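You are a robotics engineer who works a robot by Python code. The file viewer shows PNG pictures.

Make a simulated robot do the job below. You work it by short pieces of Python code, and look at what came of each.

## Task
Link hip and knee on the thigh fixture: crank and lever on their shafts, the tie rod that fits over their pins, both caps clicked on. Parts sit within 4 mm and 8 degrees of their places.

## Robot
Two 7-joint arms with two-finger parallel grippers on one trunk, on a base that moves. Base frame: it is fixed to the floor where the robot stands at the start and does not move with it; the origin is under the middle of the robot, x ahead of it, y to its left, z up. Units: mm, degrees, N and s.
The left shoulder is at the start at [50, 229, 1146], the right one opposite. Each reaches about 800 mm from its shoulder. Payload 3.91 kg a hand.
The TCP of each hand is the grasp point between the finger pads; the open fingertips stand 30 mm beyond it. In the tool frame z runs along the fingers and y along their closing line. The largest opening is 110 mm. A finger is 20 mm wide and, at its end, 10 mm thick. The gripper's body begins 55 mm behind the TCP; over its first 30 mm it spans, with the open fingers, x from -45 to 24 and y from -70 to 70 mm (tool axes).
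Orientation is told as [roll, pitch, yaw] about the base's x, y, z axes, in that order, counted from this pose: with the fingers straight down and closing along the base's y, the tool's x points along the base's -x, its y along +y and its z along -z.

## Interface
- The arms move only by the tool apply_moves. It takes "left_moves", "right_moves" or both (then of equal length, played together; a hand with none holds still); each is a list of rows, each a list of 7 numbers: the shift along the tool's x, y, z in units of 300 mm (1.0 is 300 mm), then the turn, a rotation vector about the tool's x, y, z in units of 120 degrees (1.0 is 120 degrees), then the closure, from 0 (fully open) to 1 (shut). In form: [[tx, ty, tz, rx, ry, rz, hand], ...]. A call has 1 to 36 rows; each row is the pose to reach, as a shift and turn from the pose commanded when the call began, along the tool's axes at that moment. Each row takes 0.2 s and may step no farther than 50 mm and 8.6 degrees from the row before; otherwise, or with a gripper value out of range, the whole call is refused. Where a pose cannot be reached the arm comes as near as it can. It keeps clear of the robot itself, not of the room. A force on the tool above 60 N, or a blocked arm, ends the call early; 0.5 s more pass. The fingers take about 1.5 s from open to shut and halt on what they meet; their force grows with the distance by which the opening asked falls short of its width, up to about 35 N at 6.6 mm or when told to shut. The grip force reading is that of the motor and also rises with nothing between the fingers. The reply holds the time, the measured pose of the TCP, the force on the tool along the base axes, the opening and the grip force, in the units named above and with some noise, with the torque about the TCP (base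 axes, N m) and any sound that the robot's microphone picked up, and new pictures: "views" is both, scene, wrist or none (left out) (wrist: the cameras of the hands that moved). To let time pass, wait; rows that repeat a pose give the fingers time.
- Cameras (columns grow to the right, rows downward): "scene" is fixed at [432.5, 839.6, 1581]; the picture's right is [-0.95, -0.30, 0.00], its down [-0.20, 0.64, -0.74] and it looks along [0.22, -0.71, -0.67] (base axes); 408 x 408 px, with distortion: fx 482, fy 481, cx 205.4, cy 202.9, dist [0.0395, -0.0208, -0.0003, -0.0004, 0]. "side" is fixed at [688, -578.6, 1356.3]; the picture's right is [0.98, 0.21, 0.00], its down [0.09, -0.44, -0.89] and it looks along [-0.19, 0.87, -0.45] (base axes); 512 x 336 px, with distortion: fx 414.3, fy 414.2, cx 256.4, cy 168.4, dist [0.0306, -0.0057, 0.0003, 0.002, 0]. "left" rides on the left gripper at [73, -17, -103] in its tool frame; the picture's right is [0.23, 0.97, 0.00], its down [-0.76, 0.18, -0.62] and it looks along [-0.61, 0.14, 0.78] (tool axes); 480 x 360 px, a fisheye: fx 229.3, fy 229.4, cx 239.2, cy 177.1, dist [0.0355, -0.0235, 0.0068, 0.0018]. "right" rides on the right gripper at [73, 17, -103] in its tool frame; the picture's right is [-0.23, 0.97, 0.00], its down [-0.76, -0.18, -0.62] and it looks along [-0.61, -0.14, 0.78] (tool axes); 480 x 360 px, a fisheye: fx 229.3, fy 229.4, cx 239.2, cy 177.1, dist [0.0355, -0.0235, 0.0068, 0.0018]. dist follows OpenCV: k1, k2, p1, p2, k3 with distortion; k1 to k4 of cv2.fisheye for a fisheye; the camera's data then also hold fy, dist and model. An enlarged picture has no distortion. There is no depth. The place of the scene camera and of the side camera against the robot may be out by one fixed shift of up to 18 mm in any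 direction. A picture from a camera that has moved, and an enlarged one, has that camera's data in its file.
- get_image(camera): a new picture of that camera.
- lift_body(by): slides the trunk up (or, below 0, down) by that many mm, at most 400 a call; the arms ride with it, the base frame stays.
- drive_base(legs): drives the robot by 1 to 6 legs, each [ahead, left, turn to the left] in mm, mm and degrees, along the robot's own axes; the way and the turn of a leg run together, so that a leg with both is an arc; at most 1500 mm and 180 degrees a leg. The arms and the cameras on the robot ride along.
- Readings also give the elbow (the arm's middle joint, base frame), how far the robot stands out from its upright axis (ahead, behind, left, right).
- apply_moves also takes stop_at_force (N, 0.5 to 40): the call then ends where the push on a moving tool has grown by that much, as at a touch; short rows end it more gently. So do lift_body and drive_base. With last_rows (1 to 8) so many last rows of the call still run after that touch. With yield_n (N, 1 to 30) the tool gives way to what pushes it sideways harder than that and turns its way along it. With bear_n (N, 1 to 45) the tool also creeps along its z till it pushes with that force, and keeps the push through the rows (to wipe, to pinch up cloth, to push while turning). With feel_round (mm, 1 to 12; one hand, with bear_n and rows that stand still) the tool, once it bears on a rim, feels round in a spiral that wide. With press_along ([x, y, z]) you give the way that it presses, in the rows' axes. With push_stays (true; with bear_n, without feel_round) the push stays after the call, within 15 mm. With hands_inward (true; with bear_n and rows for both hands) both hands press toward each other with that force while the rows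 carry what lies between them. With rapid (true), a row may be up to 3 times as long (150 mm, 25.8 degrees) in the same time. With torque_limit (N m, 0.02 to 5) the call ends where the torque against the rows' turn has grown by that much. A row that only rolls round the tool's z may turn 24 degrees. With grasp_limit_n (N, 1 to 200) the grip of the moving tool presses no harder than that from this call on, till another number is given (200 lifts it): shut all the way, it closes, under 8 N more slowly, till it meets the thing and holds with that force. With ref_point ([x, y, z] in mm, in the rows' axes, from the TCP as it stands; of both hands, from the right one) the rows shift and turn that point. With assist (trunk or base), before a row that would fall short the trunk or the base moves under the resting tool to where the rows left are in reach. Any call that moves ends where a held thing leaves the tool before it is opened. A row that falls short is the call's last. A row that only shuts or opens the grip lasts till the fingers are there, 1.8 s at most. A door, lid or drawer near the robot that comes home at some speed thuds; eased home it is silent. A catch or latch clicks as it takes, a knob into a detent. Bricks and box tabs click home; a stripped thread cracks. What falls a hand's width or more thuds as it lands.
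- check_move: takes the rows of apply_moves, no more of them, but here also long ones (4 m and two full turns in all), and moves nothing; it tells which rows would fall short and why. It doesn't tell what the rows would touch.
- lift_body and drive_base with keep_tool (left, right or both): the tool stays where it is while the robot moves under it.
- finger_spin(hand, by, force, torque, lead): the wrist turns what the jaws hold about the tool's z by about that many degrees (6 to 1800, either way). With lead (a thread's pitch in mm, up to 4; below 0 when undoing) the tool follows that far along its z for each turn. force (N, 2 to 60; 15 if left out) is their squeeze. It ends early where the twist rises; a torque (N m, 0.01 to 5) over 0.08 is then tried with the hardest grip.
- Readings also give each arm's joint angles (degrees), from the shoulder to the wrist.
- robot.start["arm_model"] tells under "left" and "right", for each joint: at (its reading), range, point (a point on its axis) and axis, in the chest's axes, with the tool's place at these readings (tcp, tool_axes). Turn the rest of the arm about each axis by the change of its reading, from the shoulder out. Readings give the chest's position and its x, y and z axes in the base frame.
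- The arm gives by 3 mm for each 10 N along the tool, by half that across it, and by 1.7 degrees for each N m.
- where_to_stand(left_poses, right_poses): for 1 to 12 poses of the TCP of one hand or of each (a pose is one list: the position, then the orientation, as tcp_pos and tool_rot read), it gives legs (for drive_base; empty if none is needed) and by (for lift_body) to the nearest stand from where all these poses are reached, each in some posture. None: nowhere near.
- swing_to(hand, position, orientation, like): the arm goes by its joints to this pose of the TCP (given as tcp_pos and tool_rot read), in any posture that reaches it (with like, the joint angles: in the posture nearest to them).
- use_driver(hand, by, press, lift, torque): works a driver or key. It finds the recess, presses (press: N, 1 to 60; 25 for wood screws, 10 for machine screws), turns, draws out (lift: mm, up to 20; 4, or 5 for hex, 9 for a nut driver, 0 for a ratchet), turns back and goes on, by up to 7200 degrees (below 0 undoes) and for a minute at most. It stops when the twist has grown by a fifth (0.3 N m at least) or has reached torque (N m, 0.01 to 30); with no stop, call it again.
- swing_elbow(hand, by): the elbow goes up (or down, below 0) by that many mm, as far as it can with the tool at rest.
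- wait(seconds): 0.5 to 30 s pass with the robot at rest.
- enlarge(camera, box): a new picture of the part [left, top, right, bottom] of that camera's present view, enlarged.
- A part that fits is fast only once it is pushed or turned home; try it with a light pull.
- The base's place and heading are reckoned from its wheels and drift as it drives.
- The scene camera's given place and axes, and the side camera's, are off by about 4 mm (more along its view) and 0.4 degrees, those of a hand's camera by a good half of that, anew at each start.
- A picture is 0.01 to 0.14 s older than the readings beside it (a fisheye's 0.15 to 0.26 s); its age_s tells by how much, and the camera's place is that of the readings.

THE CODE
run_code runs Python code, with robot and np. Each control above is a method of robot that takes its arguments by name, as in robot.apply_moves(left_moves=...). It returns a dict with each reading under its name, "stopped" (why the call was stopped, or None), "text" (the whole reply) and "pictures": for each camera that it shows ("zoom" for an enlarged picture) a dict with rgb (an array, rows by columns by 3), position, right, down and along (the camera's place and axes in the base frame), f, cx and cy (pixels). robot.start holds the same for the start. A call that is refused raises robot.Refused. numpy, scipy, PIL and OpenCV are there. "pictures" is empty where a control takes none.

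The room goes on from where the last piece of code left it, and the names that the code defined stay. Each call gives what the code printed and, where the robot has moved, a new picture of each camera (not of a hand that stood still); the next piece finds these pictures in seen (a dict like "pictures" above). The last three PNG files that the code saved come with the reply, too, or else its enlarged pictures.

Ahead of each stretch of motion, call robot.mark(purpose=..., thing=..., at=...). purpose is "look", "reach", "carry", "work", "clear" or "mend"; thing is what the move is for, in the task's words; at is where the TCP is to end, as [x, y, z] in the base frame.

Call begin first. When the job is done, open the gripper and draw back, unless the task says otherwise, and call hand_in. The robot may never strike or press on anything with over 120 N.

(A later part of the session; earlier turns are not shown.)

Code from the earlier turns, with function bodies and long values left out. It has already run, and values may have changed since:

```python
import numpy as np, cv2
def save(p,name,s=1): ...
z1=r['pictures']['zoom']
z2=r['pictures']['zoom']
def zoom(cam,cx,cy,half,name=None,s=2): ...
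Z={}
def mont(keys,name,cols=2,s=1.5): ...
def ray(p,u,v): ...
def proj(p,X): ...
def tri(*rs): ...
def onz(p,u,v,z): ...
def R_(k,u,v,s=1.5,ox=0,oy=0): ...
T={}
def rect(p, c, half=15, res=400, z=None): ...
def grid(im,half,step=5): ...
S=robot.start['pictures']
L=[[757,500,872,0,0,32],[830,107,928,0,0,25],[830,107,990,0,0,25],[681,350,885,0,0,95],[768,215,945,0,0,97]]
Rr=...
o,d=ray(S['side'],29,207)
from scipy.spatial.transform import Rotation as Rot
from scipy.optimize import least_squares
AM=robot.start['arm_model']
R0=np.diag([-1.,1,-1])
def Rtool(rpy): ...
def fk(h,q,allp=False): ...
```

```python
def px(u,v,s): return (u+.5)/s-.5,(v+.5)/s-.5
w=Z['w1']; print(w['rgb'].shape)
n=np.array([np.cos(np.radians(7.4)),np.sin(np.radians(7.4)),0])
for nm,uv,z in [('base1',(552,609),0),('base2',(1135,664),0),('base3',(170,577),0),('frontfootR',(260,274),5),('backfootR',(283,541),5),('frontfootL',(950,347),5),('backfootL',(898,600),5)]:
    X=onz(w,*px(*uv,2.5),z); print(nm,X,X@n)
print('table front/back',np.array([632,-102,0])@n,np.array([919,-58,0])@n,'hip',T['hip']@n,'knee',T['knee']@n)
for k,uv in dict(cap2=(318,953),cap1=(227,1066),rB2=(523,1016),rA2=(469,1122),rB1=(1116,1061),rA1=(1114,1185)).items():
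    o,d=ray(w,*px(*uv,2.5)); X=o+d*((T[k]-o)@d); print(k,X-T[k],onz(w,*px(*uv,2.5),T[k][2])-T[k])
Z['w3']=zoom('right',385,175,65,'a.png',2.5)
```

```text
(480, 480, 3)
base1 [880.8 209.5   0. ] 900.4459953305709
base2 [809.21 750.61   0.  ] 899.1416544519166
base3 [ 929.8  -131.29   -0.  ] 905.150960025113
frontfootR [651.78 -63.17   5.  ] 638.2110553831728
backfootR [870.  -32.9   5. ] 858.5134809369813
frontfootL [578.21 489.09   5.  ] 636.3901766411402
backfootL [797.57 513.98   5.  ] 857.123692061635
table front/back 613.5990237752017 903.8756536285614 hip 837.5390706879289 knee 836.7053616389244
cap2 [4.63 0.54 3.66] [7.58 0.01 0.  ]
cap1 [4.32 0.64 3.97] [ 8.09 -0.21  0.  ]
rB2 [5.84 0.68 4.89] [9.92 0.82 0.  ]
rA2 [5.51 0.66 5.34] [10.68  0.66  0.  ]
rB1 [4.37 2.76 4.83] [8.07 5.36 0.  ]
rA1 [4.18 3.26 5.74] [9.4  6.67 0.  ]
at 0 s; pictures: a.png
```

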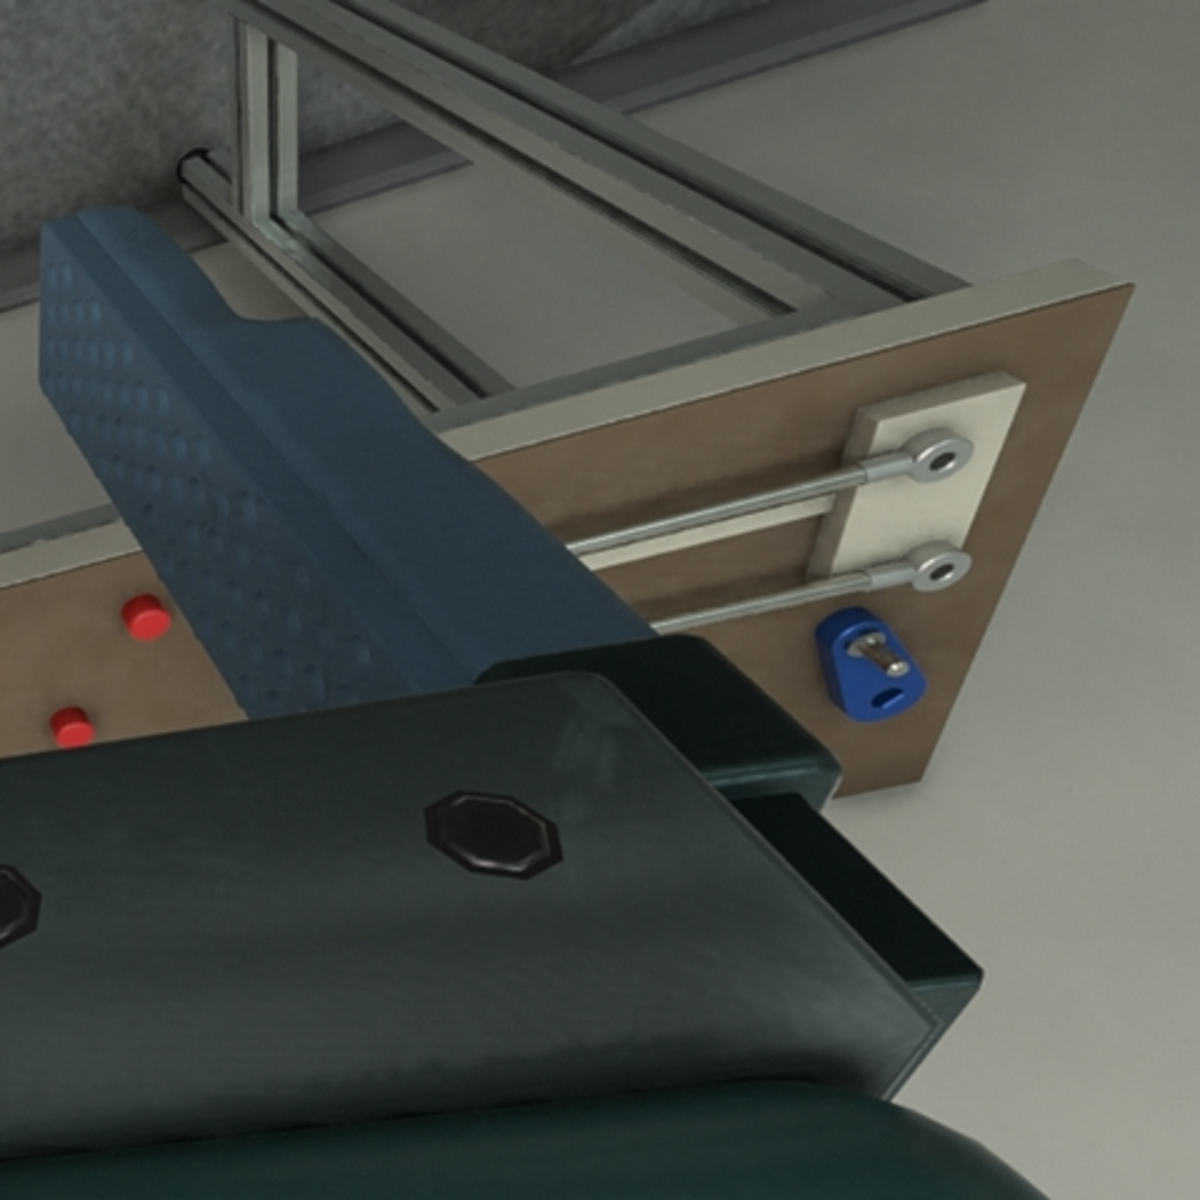

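```python
robot.mark(purpose='reach',thing='crank',at=[628,157,1213])
r=robot.drive_base(legs=[[350,155,7.7]]); print(r['text'])
```

```text
time: 2.7
left_tcp_pos: [646.7, 465.0, 1207.5]
left_tool_rot: [0.0, 0.0, 8.4]
left_force: [0.2, -0.4, 0.7]
left_wrist_torque: [-0.05, 0.0, 0.0]
left_gripper_width: 110.1
left_gripper_force: 0.0
left_joint angles: [-16.6, 133.9, 47.5, 109.2, 137.2, -94.5, 46.3]
left_elbow: [404.3, 639.9, 1358.6]
right_tcp_pos: [629.7, 169.1, 1214.0]
right_tool_rot: [0.1, 0.0, 8.3]
right_force: [0.3, 0.2, 0.0]
right_wrist_torque: [0.03, -0.01, 0.02]
right_gripper_width: 109.8
right_gripper_force: 0.1
right_joint angles: [111.8, 20.1, -60.6, 108.5, -55.6, 115.2, -78.0]
right_elbow: [705.0, -83.5, 1269.5]
trunk travel left (down, up): [-366.0, 137.0]
robot x, y, heading: [340.6, 181.6, 8.2]
stands out: [392.0, 295.0, 516.0, 384.0]
chest position: [340.3, 181.6, 1146.6]
chest axes: [[0.9895, 0.1444, -0.0004], [-0.1444, 0.9895, -0.0002], [0.0003, 0.0003, 1.0]]
at 3 s; pictures: scene, right, left, side
```

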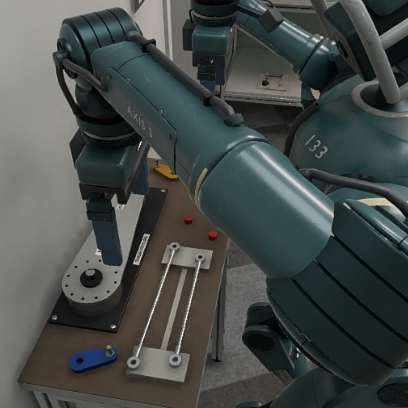

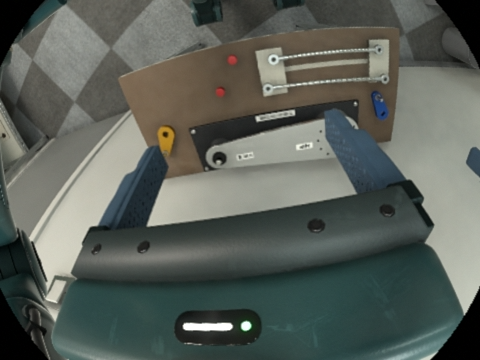

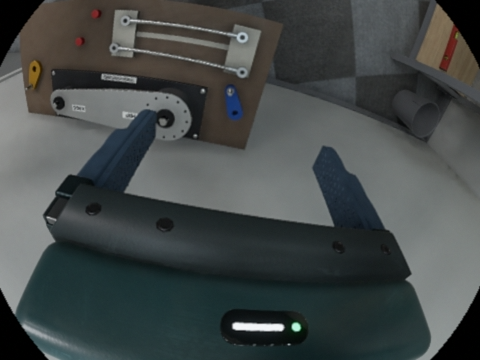

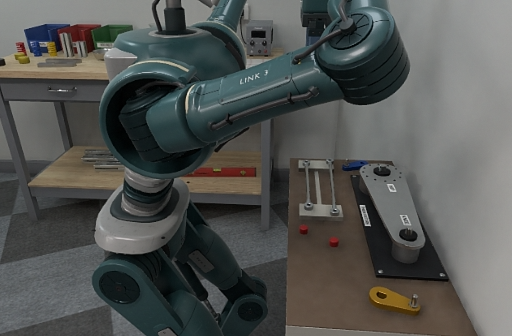

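```python
last=r
def look(cam,X,half=40):
    p=robot.get_image(camera=cam)['pictures'][cam]
    u,v=proj(p,X)[0]; H,W=p['rgb'].shape[:2]
    hw=half; hh=half if cam!='side' else half*336/512
    u=np.clip(u,hw,W-hw); v=np.clip(v,hh,H-hh)
    return robot.enlarge(camera=cam,box=[u-hw,v-hh,u+hw,v+hh])['pictures']['zoom']
keys=['yel_hole','knee','hip','blue_hole','rA1','rA2']
V={}
for c in('right','left'):
    for k in keys: V[c,k]=look(c,T[k],30)
print(V['right','knee']['f'],V['right','knee']['rgb'].shape)
print(robot.get_image(camera='right')['text'])
for i in range(4): 
    p=robot.get_image(camera='right')['pictures']['right']; print(p['position'],p['along']*1000)
rows=[np.hstack([grid(rect(V[c,k],T[k],30,400),30,10) for k in ks]) for ks in (keys[:3],keys[3:]) for c in('right','left')]
save(np.vstack(rows[:2]),'a.png');save(np.vstack(rows[2:]),'b.png')
```

```text
1790.6 (480, 480, 3)
taken
[ 555.7  176.  1316.6] [ 620.3  -50.9 -782.8]
[ 555.7  176.  1316.6] [ 620.3  -50.9 -782.8]
[ 555.7  176.  1316.6] [ 620.3  -50.9 -782.8]
[ 555.7  176.  1316.6] [ 620.3  -50.9 -782.8]
at 3 s; pictures: a.png, b.png
```

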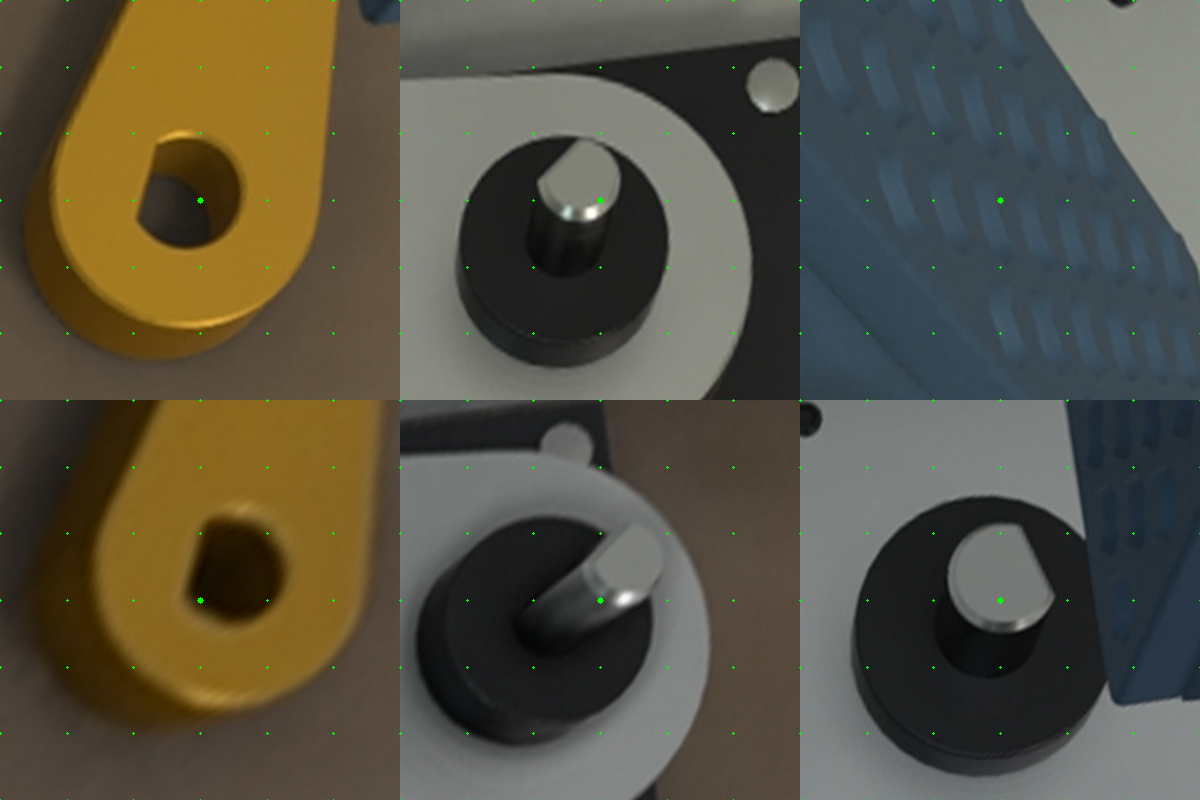

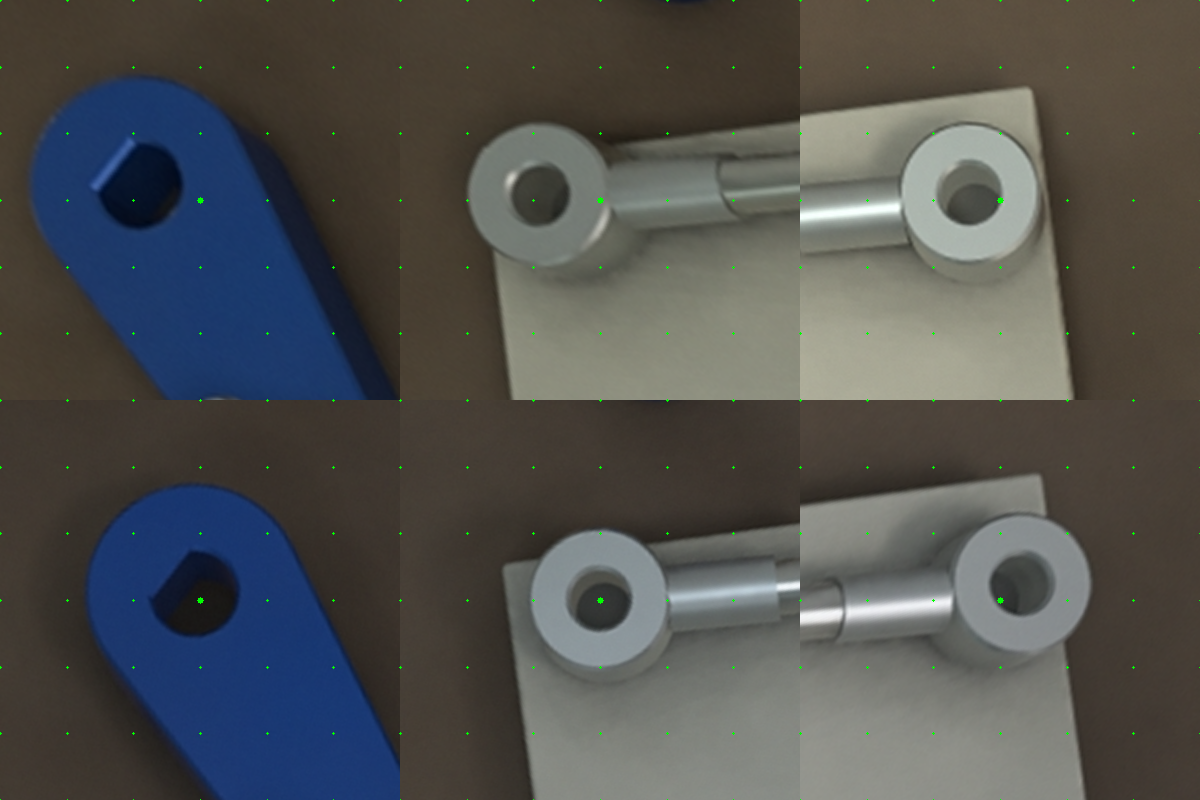

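```python
def pose(h,r=None):
    r=r or last
    return np.array(r[h+'_tcp_pos'],float),Rtool(r[h+'_tool_rot'])
F={}
ims=[]
for h in('right','left'):
    P,Rm=pose(h); wd=last[h+'_gripper_width']
    for sgn in(-1,1):
        z=look(h,P+Rm@np.array([0,sgn*wd/2,20]),35); F[h,sgn]=z
        im=cv2.resize(z['rgb'],None,fx=1.5,fy=1.5,interpolation=cv2.INTER_CUBIC)
        im=np.clip(im*1.6,0,255).astype(np.uint8)
        for x in(-10,10):
            for zz in(30,20,10):
                u,v=(proj(z,P+Rm@np.array([x,sgn*wd/2,zz]))[0]+.5)*1.5-.5
                cv2.circle(im,(int(round(u)),int(round(v))),2,(255,0,0),-1)
        ims.append(im)
    print(h,Rm.T@(z['position']-P),Rm.T@z['right'],Rm.T@z['down'],Rm.T@z['along'])
save(np.hstack(ims[:2]),'a.png');save(np.hstack(ims[2:]),'b.png')
```

```text
right [  72.23   17.69 -102.57] [-0.23  0.97 -0.  ] [-0.76 -0.18 -0.62] [-0.61 -0.14  0.78]
left [  72.    -15.95 -102.3 ] [0.23 0.97 0.  ] [-0.76  0.18 -0.62] [-0.61  0.14  0.78]
at 3 s; pictures: a.png, b.png
```

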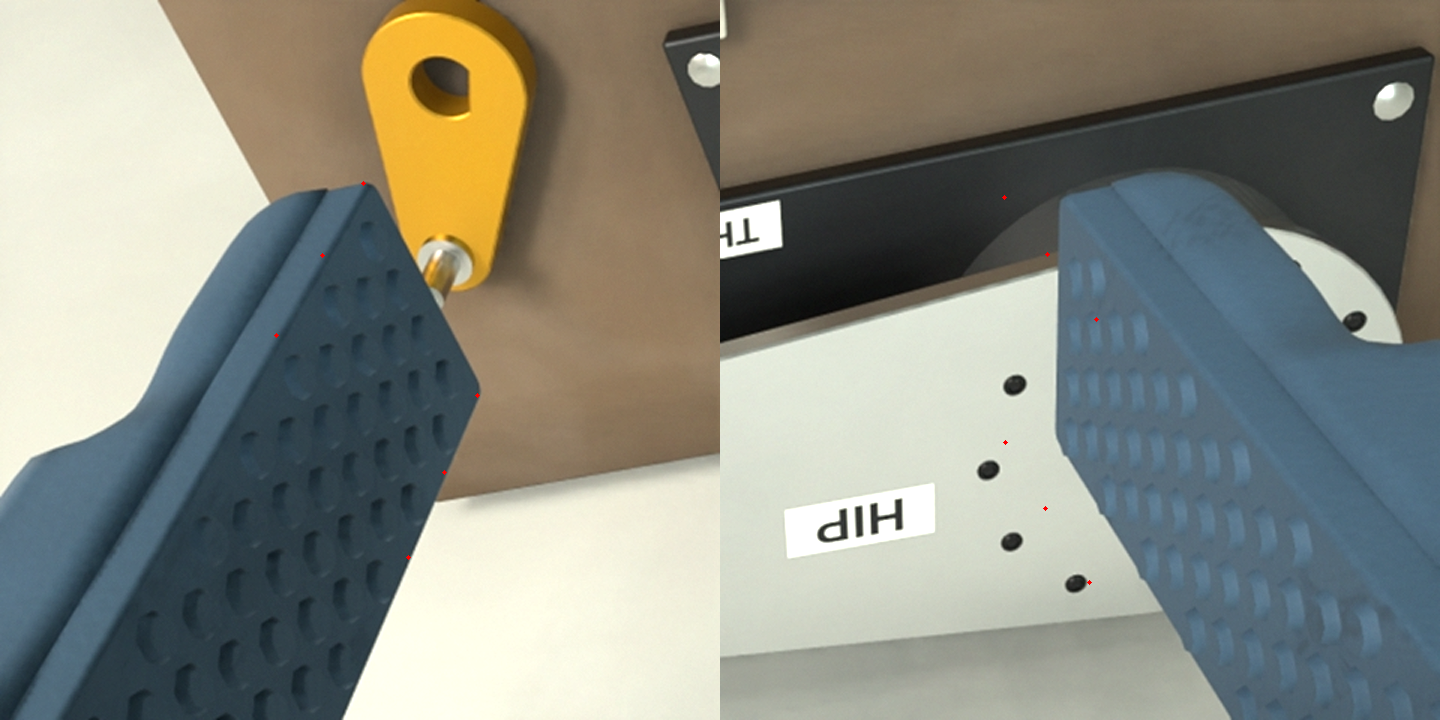

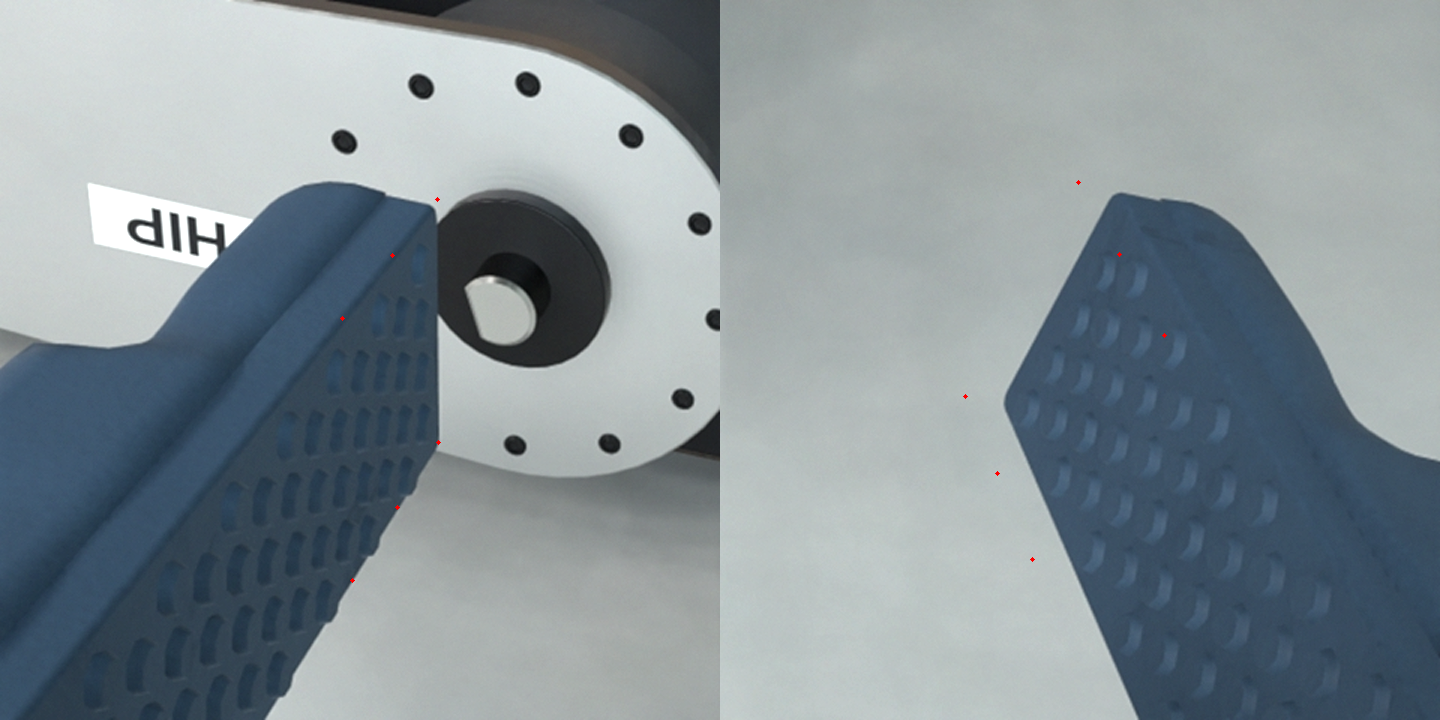

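```python
def camR(p):
    M=np.stack([p['right'],p['down'],p['along']],1); U,_,Vt=np.linalg.svd(M); return U@Vt
a,b=S['right'],S['left']; print(camR(a).T@(b['position']-a['position']), Rot.from_matrix(camR(a).T@camR(b)).as_rotvec(degrees=True))
a,b=F['right',1],F['left',1]; print(camR(a).T@(b['position']-a['position']), Rot.from_matrix(camR(a).T@camR(b)).as_rotvec(degrees=True))
from scipy.interpolate import PchipInterpolator
def yaw_of(Rm): return Rot.from_matrix(Rm@R0).as_euler('xyz',degrees=True)
def plan(P0,R0m,g0,wps,vmax=40,wmax=8.0,yaw0=None,minrows=2):
    # wps: (x,y,z,yaw,opening); smooth path with ease in/out; returns rows
    e=yaw_of(R0m)
    if yaw0 is not None: e[2]+=360*round((yaw0-e[2])/360)
    K=np.array([[*P0,e[2],g0,e[0],e[1]]]+[[*w,0,0] if len(w)==5 else w for w in wps],float)
    seg=np.maximum(np.maximum(np.linalg.norm(np.diff(K[:,:3],axis=0),axis=1)/vmax,abs(np.diff(K[:,3]))/wmax),0.05)
    s=np.r_[0,np.cumsum(seg)]; f=PchipInterpolator(s,K)
    D=f(np.linspace(0,s[-1],600))
    ds=np.maximum(np.maximum(np.linalg.norm(np.diff(D[:,:3],axis=0),axis=1)/vmax,abs(np.diff(D[:,3]))/wmax),1e-6)
    L=np.r_[0,np.cumsum(ds)]; N=max(minrows,int(np.ceil(L[-1]+2)))
    wt=np.minimum(np.minimum(np.arange(1,N+1),np.arange(N,0,-1))/3,1); u=np.cumsum(wt)/wt.sum()*L[-1]
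    Q=np.stack([np.interp(u,L,D[:,i]) for i in range(7)],1)
    rows=[]
    for q in Q:
        Rq=Rtool([q[5],q[6],q[3]]); rv=Rot.from_matrix(R0m.T@Rq).as_rotvec(degrees=True)
        if rows:
            prev=np.array(rows[-1][3:6])*120; nr=np.linalg.norm(rv)
            if nr>1e-6:
                alt=rv*(1-360/nr)
                if np.linalg.norm(alt-prev)<np.linalg.norm(rv-prev): rv=alt
        rows.append([*(R0m.T@(q[:3]-P0)/300),*(rv/120),float(np.clip(1-q[4]/110,0,1))])
    return [[float(x) for x in r_] for r_ in rows]
P,Rm=pose('right')
rows=plan(P,Rm,110,[(720,40,1100,-100,90),(775,-12,975,-195.3,70)])
print(len(rows)); 
try: print(robot.check_move(right_moves=rows)['text'])
except Exception as e: print(e)
rows=plan(P,Rm,110,[(720,40,1100,90,90),(775,-12,975,164.7,70)])
print(len(rows)); print(robot.check_move(right_moves=rows)['text'])
zoom('scene',160,120,120,'a.png',2.5)
```

```text
[264.44  -4.26   5.03] [ -0.13  16.36 -20.72]
[263.61  -4.94   5.66] [ -0.04  16.33 -20.83]
28
every row is in reach
22
right hand would fall short: row 11, 12, 13, 14, 15, 16, 17, 18, 19, 20, 21, 22 (row 11: joint 6, 7 at its end (1 is at the shoulder); short by 15.0 mm and 7.0 degrees; another posture of the arm reaches the last pose; with assist the robot looks for a place from which the rows are in reach)
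at 3 s; pictures: scene, side, a.png
```

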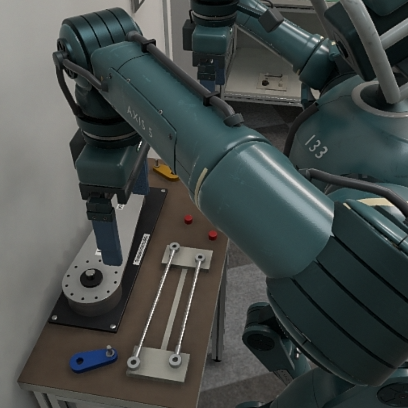

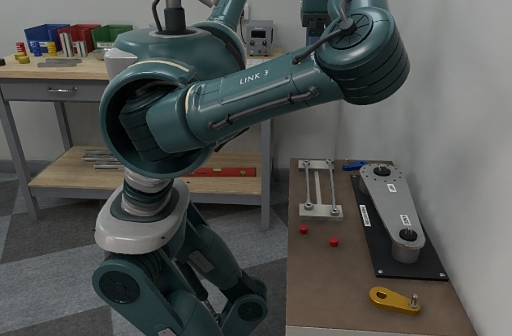

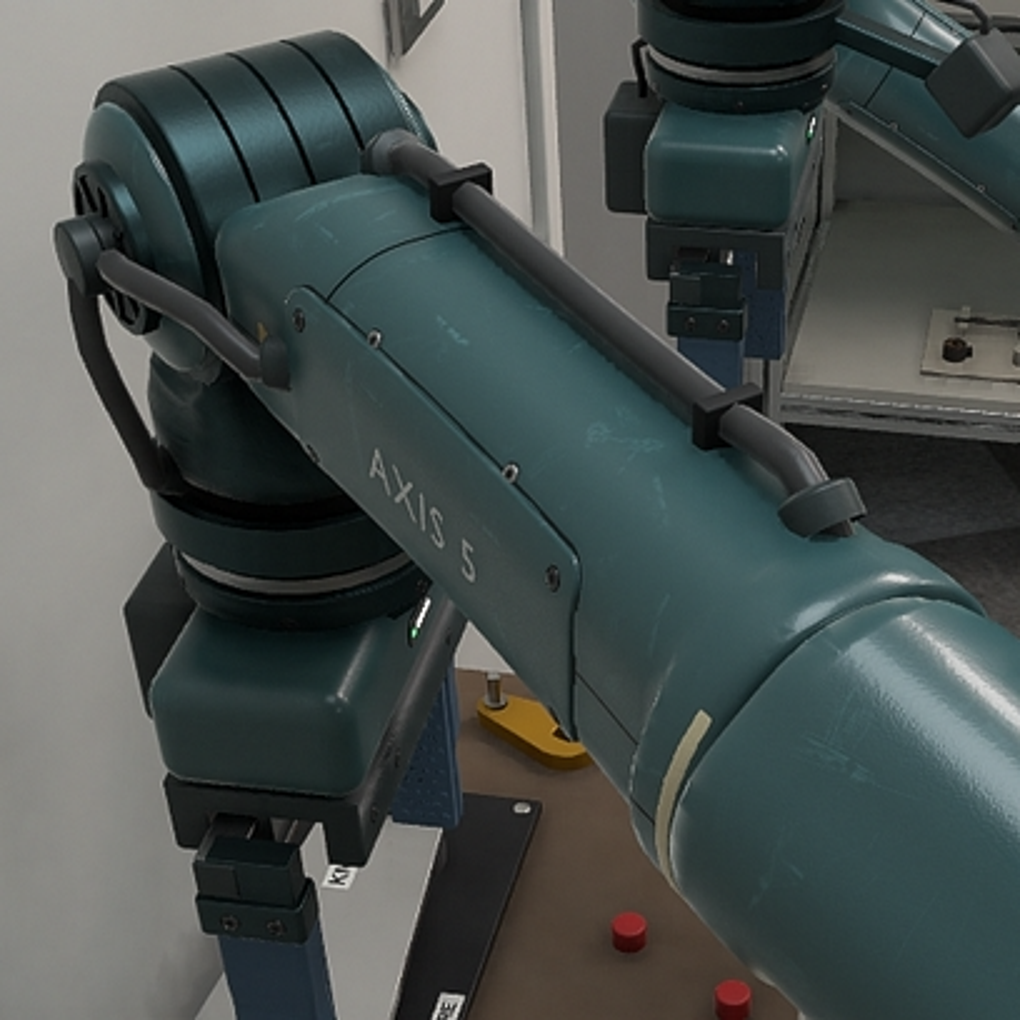

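```python
ov={}
ov['scene']=robot.start['pictures']['scene']
zz=robot.enlarge(camera='right',box=[150,20,400,270])['pictures']['zoom']
zl=robot.enlarge(camera='left',box=[20,0,270,250])['pictures']['zoom']
c=np.array([800,235,0.])
ims=[grid(rect(p,c,220,1320,z),220,20)[380:940] for p,z in((z1,893),(zz,905),(zl,905))]
save(np.vstack(ims),'a.png')
```

```text
at 3 s; pictures: a.png
```

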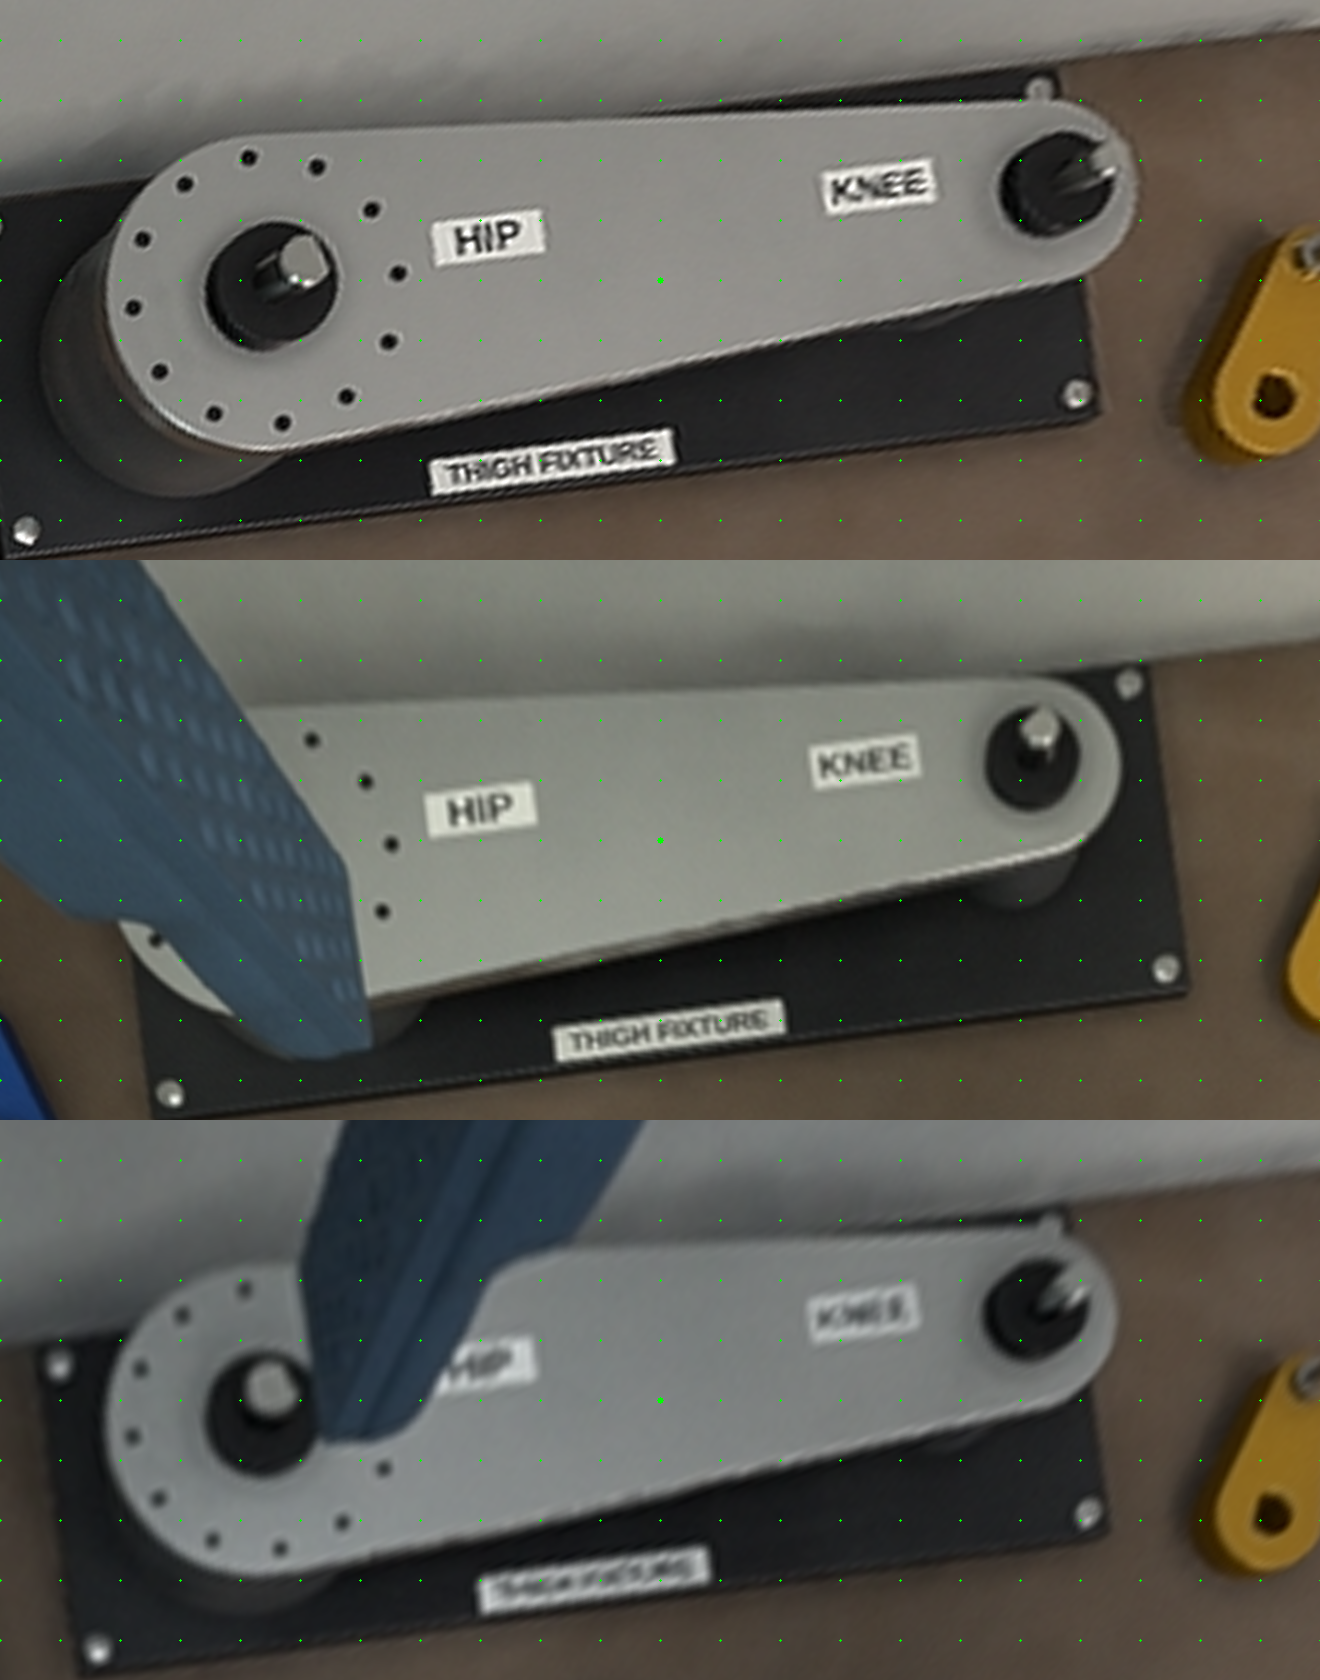

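```python
from scipy.ndimage import map_coordinates, gaussian_filter
from scipy.optimize import minimize
def circ(r,a0=0,a1=360,n=72):
    a=np.radians(np.linspace(a0,a1,n,endpoint=(a1-a0)<360)); N=np.stack([np.cos(a),np.sin(a)],1); return r*N,N
def seg(a,b,n=20):
    a=np.array(a,float);b=np.array(b,float);d=(b-a)/np.linalg.norm(b-a)
    return a+(b-a)*np.linspace(.08,.92,n)[:,None],np.tile([d[1],-d[0]],(n,1))
def join(*sh): return np.vstack([s[0] for s in sh]),np.vstack([s[1] for s in sh])
def rot2(a): a=np.radians(a); return np.array([[np.cos(a),-np.sin(a)],[np.sin(a),np.cos(a)]])
def turn(sh,a): return sh[0]@rot2(a).T,sh[1]@rot2(a).T
def box(w,l,a): return turn(join(seg((w/2,-l/2),(w/2,l/2)),seg((w/2,l/2),(-w/2,l/2)),seg((-w/2,l/2),(-w/2,-l/2)),seg((-w/2,-l/2),(w/2,-l/2))),a)
def fit(p,X,sh,search=6,sign=0,ppm=10,rot=False,sig=.18,scale=True):
    ext=np.abs(sh[0]).max(); half=np.ceil(ext+search+3); res=int(2*half*ppm)
    im=rect(p,X,half,res); g=np.sqrt(im.astype(float).max(2)+4)
    def mk(s):
        gx=-gaussian_filter(g,s*ppm,order=(1,0)); gy=-gaussian_filter(g,s*ppm,order=(0,1))
        def sc(q):
            Pn,N=turn(sh,q[3]) if rot else sh
            Q=Pn*(1+(q[2]/ext if scale else 0))+q[:2]; co=[(half-Q[:,0])*ppm-.5,(half-Q[:,1])*ppm-.5]
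            d=map_coordinates(gx,co,order=1)*N[:,0]+map_coordinates(gy,co,order=1)*N[:,1]
            d=np.abs(d) if sign==0 else np.maximum(d*sign,0)
            return -np.mean(np.sqrt(d+.002))
        return sc
    sc=mk(.4); gs=np.arange(-search,search+.01,.4)
    q=min((np.array([a,b,0,0.]) for a in gs for b in gs),key=sc)
    for s_ in(sc,mk(sig)):
        q=minimize(s_,q,method='Nelder-Mead',options=dict(initial_simplex=np.vstack([q,q+np.diag([.2,.2,.15,1.5])]),xatol=.005,fatol=1e-6)).x
    if not scale:q[2]=0
    if not rot:q[3]=0
    Q=turn(sh,q[3])[0]*(1+q[2]/ext)+q[:2]; im=im.copy()
    for a in Q: cv2.circle(im,(int(round((half-a[1])*ppm-.5)),int(round((half-a[0])*ppm-.5))),1,(0,255,0),-1)
    k=int((ext+2.5)*ppm); u,v=int((half-q[1])*ppm),int((half-q[0])*ppm)
    return np.array(X,float)+[q[0],q[1],0],1+q[2]/ext,q[3],im[max(v-k,0):v+k,max(u-k,0):u+k]
def sheet(items,name,size=180,cols=8):
    ims=[]
    for t,im in items:
        im=cv2.resize(im,(size,size),interpolation=cv2.INTER_AREA); cv2.putText(im,t,(3,14),0,.5,(255,255,0),1); ims.append(im)
    cols=min(cols,len(ims))
    while len(ims)%cols: ims.append(np.zeros_like(ims[0]))
    save(np.vstack([np.hstack(ims[i:i+cols]) for i in range(0,len(ims),cols)]),name)
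def from_strip(u,v,z):
    X=np.array([800+(280-v)/3,235+(660-u)/3,893.]); o=z1['position']; return o+(X-o)*(z-o[2])/(893-o[2])
FT={}
FT['Lhip']=(from_strip(488,237,893),box(14.5,37,7.2),-1)
FT['Lknee']=(from_strip(879,186,893),box(14.5,37,7.2),-1)
FT['Lfix']=(from_strip(552,462,847),box(12.5,86,7.2),-1)
for i,uv in enumerate([(249,158),(371,210),(399,273),(389,341),(282,422),(159,371),(142,239)]): FT['b%d'%i]=(from_strip(*uv,893),circ(2.7,n=36),1)
FT['pFL']=(from_strip(26,529,847),circ(4.6,n=48),-1);FT['pFR']=(from_strip(1075,393,847),circ(4.6,n=48),-1);FT['pBR']=(from_strip(1039,90,847),circ(4.6,n=48),-1)
FT['pBL']=(FT['pFL'][0]+FT['pBR'][0]-FT['pFR'][0],circ(4.6,n=48),-1)
EYE=join(circ(10.1),circ(4.9,n=48))
for k in('rA1','rA2','rB1','rB2'): FT[k]=(T[k],EYE,0)
CAND={}
for cam in('scene','side','right','left'):
    it=[]
    for k,(X,sh,sg) in FT.items():
        X=X+([-3.5,3,12] if cam in('right','left') else 0)
        p=look(cam,X,30 if cam in('right','left') else 40)
        Y,s,_,im=fit(p,X,sh,5,sg); CAND[cam+'0',k]=(cam,p,Y); it.append(('%s %.3f'%(k,s),im))
    globals()['it_'+cam]=it
sheet(it_scene+it_side,'a.png',170,9); sheet(it_right+it_left,'b.png',170,9)
```

```text
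at 3 s; pictures: a.png, b.png
```

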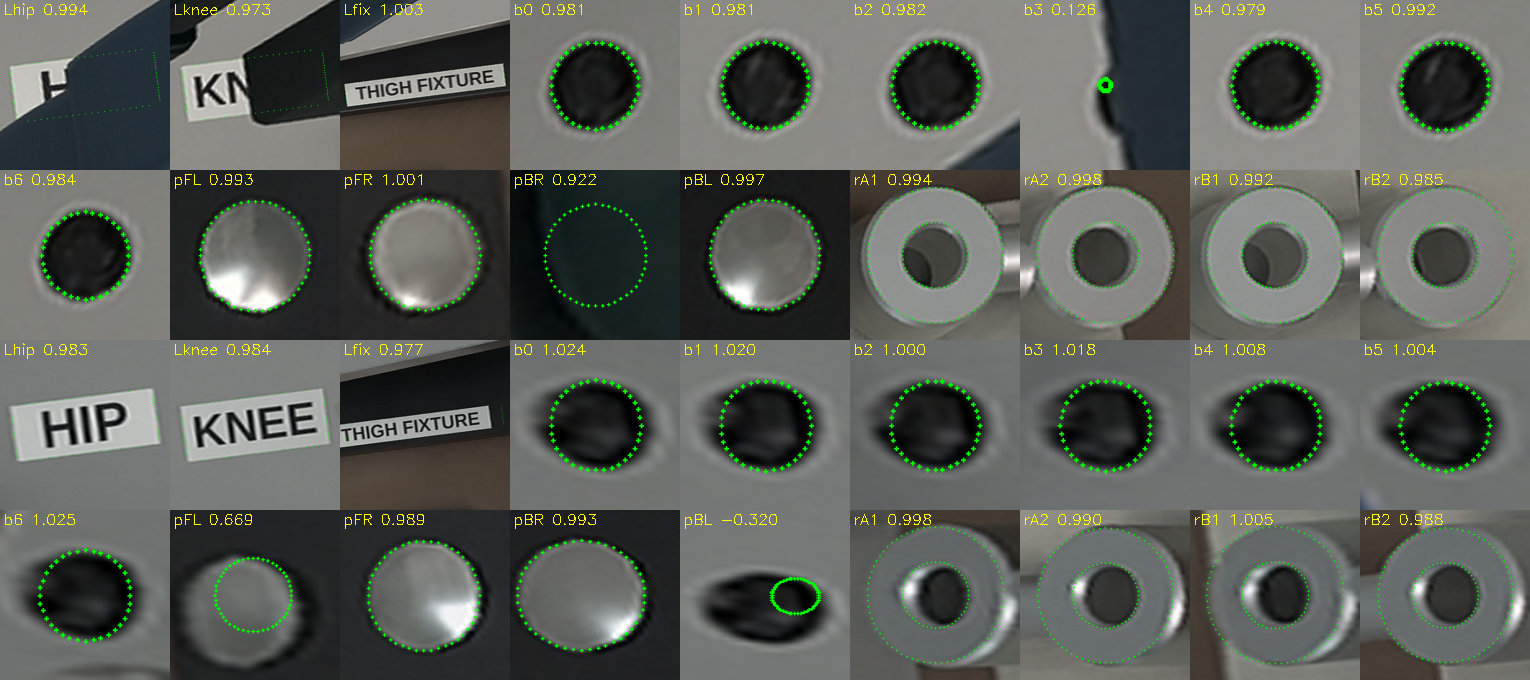

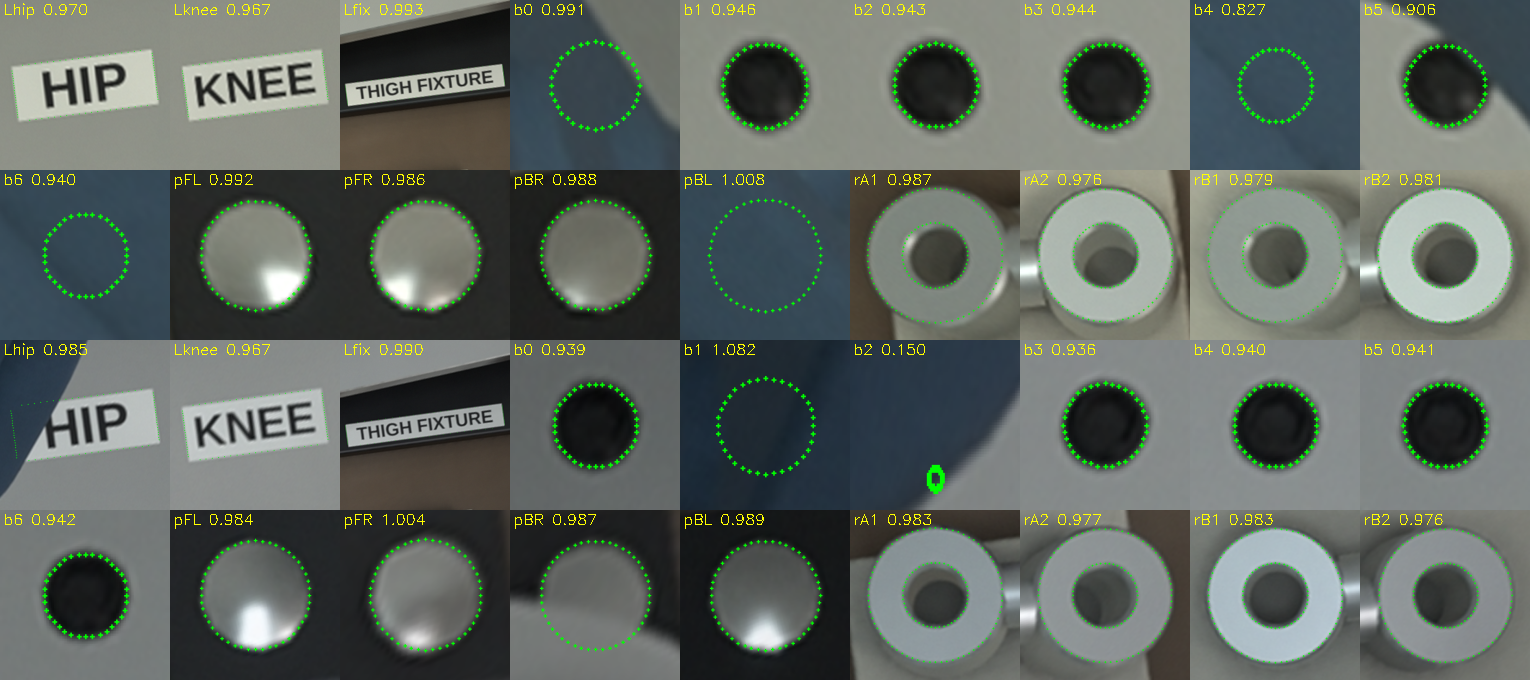

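```python
bad={'scene0':['Lhip','Lknee','b3','pBR'],'side0':['Lfix','pFL','pBL']+['b%d'%i for i in range(7)],'right0':['b0','b4','b5','b6','pBL'],'left0':['Lhip','b1','b2','pBR']}
NOM={}
for h,sy in(('right',1),('left',-1)):
    Rs=[pose(h,robot.start)[1].T@camR(S[h]),pose(h)[1].T@camR(F[h,1])]
    NOM[h]=(np.array([72.6,17.*sy,-103.]),Rot.from_matrix(Rs).mean().as_matrix())
VIEW={};OBS=[];PTS={k:v[0]+[-3.5,3,12] for k,v in FT.items()}
def addview(vid,cam,p,r=None):
    if cam in NOM:
        P,Rm=pose(cam,r); R2=camR(p)@NOM[cam][1].T; P2=p['position']-R2@NOM[cam][0]
        VIEW[vid]=(cam,(P+P2)/2,Rot.from_matrix([Rm,R2]).mean().as_matrix())
    else: VIEW[vid]=(cam,p['position'],camR(p))
def addobs(vid,k,p,Y,sig=.08):
    d=np.linalg.solve(np.stack([p['right'],p['down'],p['along']],1),Y-p['position']); OBS.append((vid,k,d/np.linalg.norm(d),sig))
    if k not in PTS: PTS[k]=np.array(Y,float)
for (vid,k),(cam,p,Y) in CAND.items():
    if vid not in VIEW: addview(vid,cam,p)
    if k not in bad[vid]: addobs(vid,k,p,Y,.15 if cam=='side' else .08)
FO=[]
for h,sgn,x,uv in [('right',-1,10,(371,183)),('right',-1,-10,(482,390)),('right',1,10,(1061-720,195)),('right',1,-10,(1057-720,440)),
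                   ('left',-1,10,(435,207)),('left',-1,-10,(438,449)),('left',1,10,(1115-720,192)),('left',1,-10,(1002-720,403))]:
    z=F[h,sgn];u,v=px(*uv,1.5); d=np.array([(u-z['cx'])/z['f'],(v-z['cy'])/z['f'],1]); FO.append((h,sgn,x,d/np.linalg.norm(d)))
HE={};VP={}
def solve(verbose=True):
    ks=sorted({o[1] for o in OBS if sum(q[1]==o[1] for q in OBS)>1}); vs=list(VIEW)
    def unpack(x):
        he={h:(NOM[h][0]+x[6*i:6*i+3],Rot.from_rotvec(x[6*i+3:6*i+6],degrees=True).as_matrix()@NOM[h][1]) for i,h in enumerate(NOM)}
        vp={};cp={}
        for i,v in enumerate(vs):
            cam,P,Rm=VIEW[v]; y=x[13+6*i:19+6*i]; P=P+y[:3]; Rm=Rot.from_rotvec(y[3:],degrees=True).as_matrix()@Rm; vp[v]=(P,Rm)
            cp[v]=(P+Rm@he[cam][0],Rm@he[cam][1]) if cam in NOM else (P,Rm)
        return he,vp,cp,dict(zip(ks,x[13+6*len(vs):].reshape(-1,3)))
    def res(x):
        he,vp,cp,pt=unpack(x); out=[]
        for v,k,d,sg in OBS:
            if k in pt: out.append(np.cross(cp[v][1].T@(pt[k]-cp[v][0]),d)/sg)
        for h,sgn,xx,d in FO: out.append(np.cross(he[h][1].T@(np.array([xx,sgn*(56.5+x[12]),30])-he[h][0]),d)/.25)
        out+= [x[0:3]/2,x[3:6]/.2,x[6:9]/2,x[9:12]/.2,x[12:13]/1.]
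        for i,v in enumerate(vs):
            y=x[13+6*i:19+6*i]; out+=[y[:3]/.3,y[3:]/.06] if VIEW[v][0] in NOM else [y[:3]/20,y[3:]/[.3,.3,1]]
        return np.concatenate(out)
    s=least_squares(res,np.r_[np.zeros(13+6*len(vs)),np.ravel([PTS[k] for k in ks])],loss='soft_l1',f_scale=2)
    he,vp,cp,pt=unpack(s.x); HE.update(he);VP.update(vp);PTS.update(pt); globals()['CP']=cp
    sd=np.sqrt(np.diag(np.linalg.inv(s.jac.T@s.jac)))
    if verbose:
        print('cost',s.cost,'HE',s.x[:13],'\nsd',sd[:13])
        for i,v in enumerate(vs): print(v,s.x[13+6*i:19+6*i])
        for i,k in enumerate(ks): print(k,pt[k],sd[13+6*len(vs)+3*i:][:3])
        e=s.fun[:3*sum(o[1] in pt for o in OBS)].reshape(-1,3)
        print([(o[0],o[1],round(float(np.linalg.norm(a)*o[3]),2)) for o,a in zip([o for o in OBS if o[1] in pt],e) if np.linalg.norm(a)>2.5])
solve()
def fix(p,vid):
    P,Rm=CP[vid]; q=dict(p); q.update(position=P,right=Rm[:,0],down=Rm[:,1],along=Rm[:,2]); return q
```

```text
cost 5.880752637235104 HE [ 0.64 -1.01  0.09  0.18 -0.13 -0.11  0.34 -0.13  0.19  0.06 -0.03  0.26  0.36] 
sd [0.57 0.36 0.9  0.1  0.13 0.09 0.57 0.35 0.89 0.1  0.13 0.09 0.37]
scene0 [ 3.6  -9.2   4.01  0.09  0.13  0.1 ]
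side0 [2.   7.83 6.58 0.04 0.31 0.2 ]
right0 [ 0.06 -0.01 -0.03 -0.   -0.01 -0.  ]
left0 [-0.06  0.01  0.02 -0.01 -0.   -0.01]
Lfix [756.91 235.86 861.36] [1.09 0.57 1.64]
Lhip [811.16 293.06 905.2 ] [1.14 0.55 1.61]
Lknee [828.05 164.72 904.9 ] [1.17 0.64 1.61]
b0 [836.84 371.87 905.56] [1.18 0.59 1.6 ]
b1 [820.16 331.31 905.38] [1.12 0.55 1.56]
b2 [799.2  322.66 905.4 ] [1.08 0.53 1.55]
b3 [776.82 325.64 905.21] [1.04 0.51 1.53]
b4 [750.09 360.26 905.31] [1.02 0.52 1.57]
b5 [766.75 400.97 905.74] [1.05 0.55 1.57]
b6 [810.24 406.55 905.54] [1.13 0.59 1.59]
pBL [838.34 433.36 862.14] [1.23 0.68 1.68]
pBR [886.62  65.99 861.19] [1.37 0.88 1.78]
pFL [732.69 419.37 861.95] [1.06 0.6  1.63]
pFR [781.11  52.1  861.14] [1.19 0.83 1.74]
rA1 [666.33 477.97 875.57] [0.97 0.64 1.6 ]
rA2 [691.42 220.3  875.09] [0.98 0.53 1.6 ]
rB1 [604.19 453.7  875.54] [0.91 0.6  1.59]
rB2 [633.31 232.59 875.01] [0.92 0.51 1.59]
[]
at 3 s; pictures: none, as the robot has not moved
```

```python
def link(R,r,L=50):
    a=np.degrees(np.arcsin((R-r)/L)); n1=rot2(90-a)@[1,0]; n2=rot2(-90+a)@[1,0]
    c2=circ(r,-90+a,90-a,20)
    return join(circ(R,90-a,270+a,50),(c2[0]+[L,0],c2[1]),seg(R*n2,r*n2+[L,0],30),seg(r*n1+[L,0],R*n1,30))
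def dee(r,d):
    a=np.degrees(np.arccos(d/r)); h=np.sqrt(r*r-d*d)
    return join(circ(r,a+4,360-a-4,50),seg((d,-h),(d,h),24))
G={}
for cam,k,X,hf in [('right','yel',[800,-16,865],30),('left','blue',[738,485,866],30),('left','hip',[794,365,925],30),('right','knee',[827,111,925],30),('scene','blue',[738,485,866],36),('side','yel',[800,-16,865],43),('scene','hip',[794,365,925],34),('side','knee',[827,111,925],43)]:
    G[cam,k]=fix(look(cam,np.array(X)-([-3,3,12] if cam in('scene','side') else 0),hf),cam+'0')
G['scene','yel']=fix(Z['s_yel'],'scene0')
save(np.vstack([np.hstack([grid(rect(G[c,'yel'],np.array([800,-16,865.]),45,720),45,5) for c in('right','side')]),
 np.hstack([grid(rect(G[c,'blue'],np.array([738,485,866.]),45,720),45,5) for c in('left','scene')])]),'a.png')
save(np.vstack([np.hstack([grid(rect(G[c,'hip'],np.array([794,365,925.]),12,600),12,2) for c in('left','scene')]),
 np.hstack([grid(rect(G[c,'knee'],np.array([827,111,925.]),12,600),12,2) for c in('right','side')])]),'b.png')
```

```text
at 3 s; pictures: a.png, b.png
```

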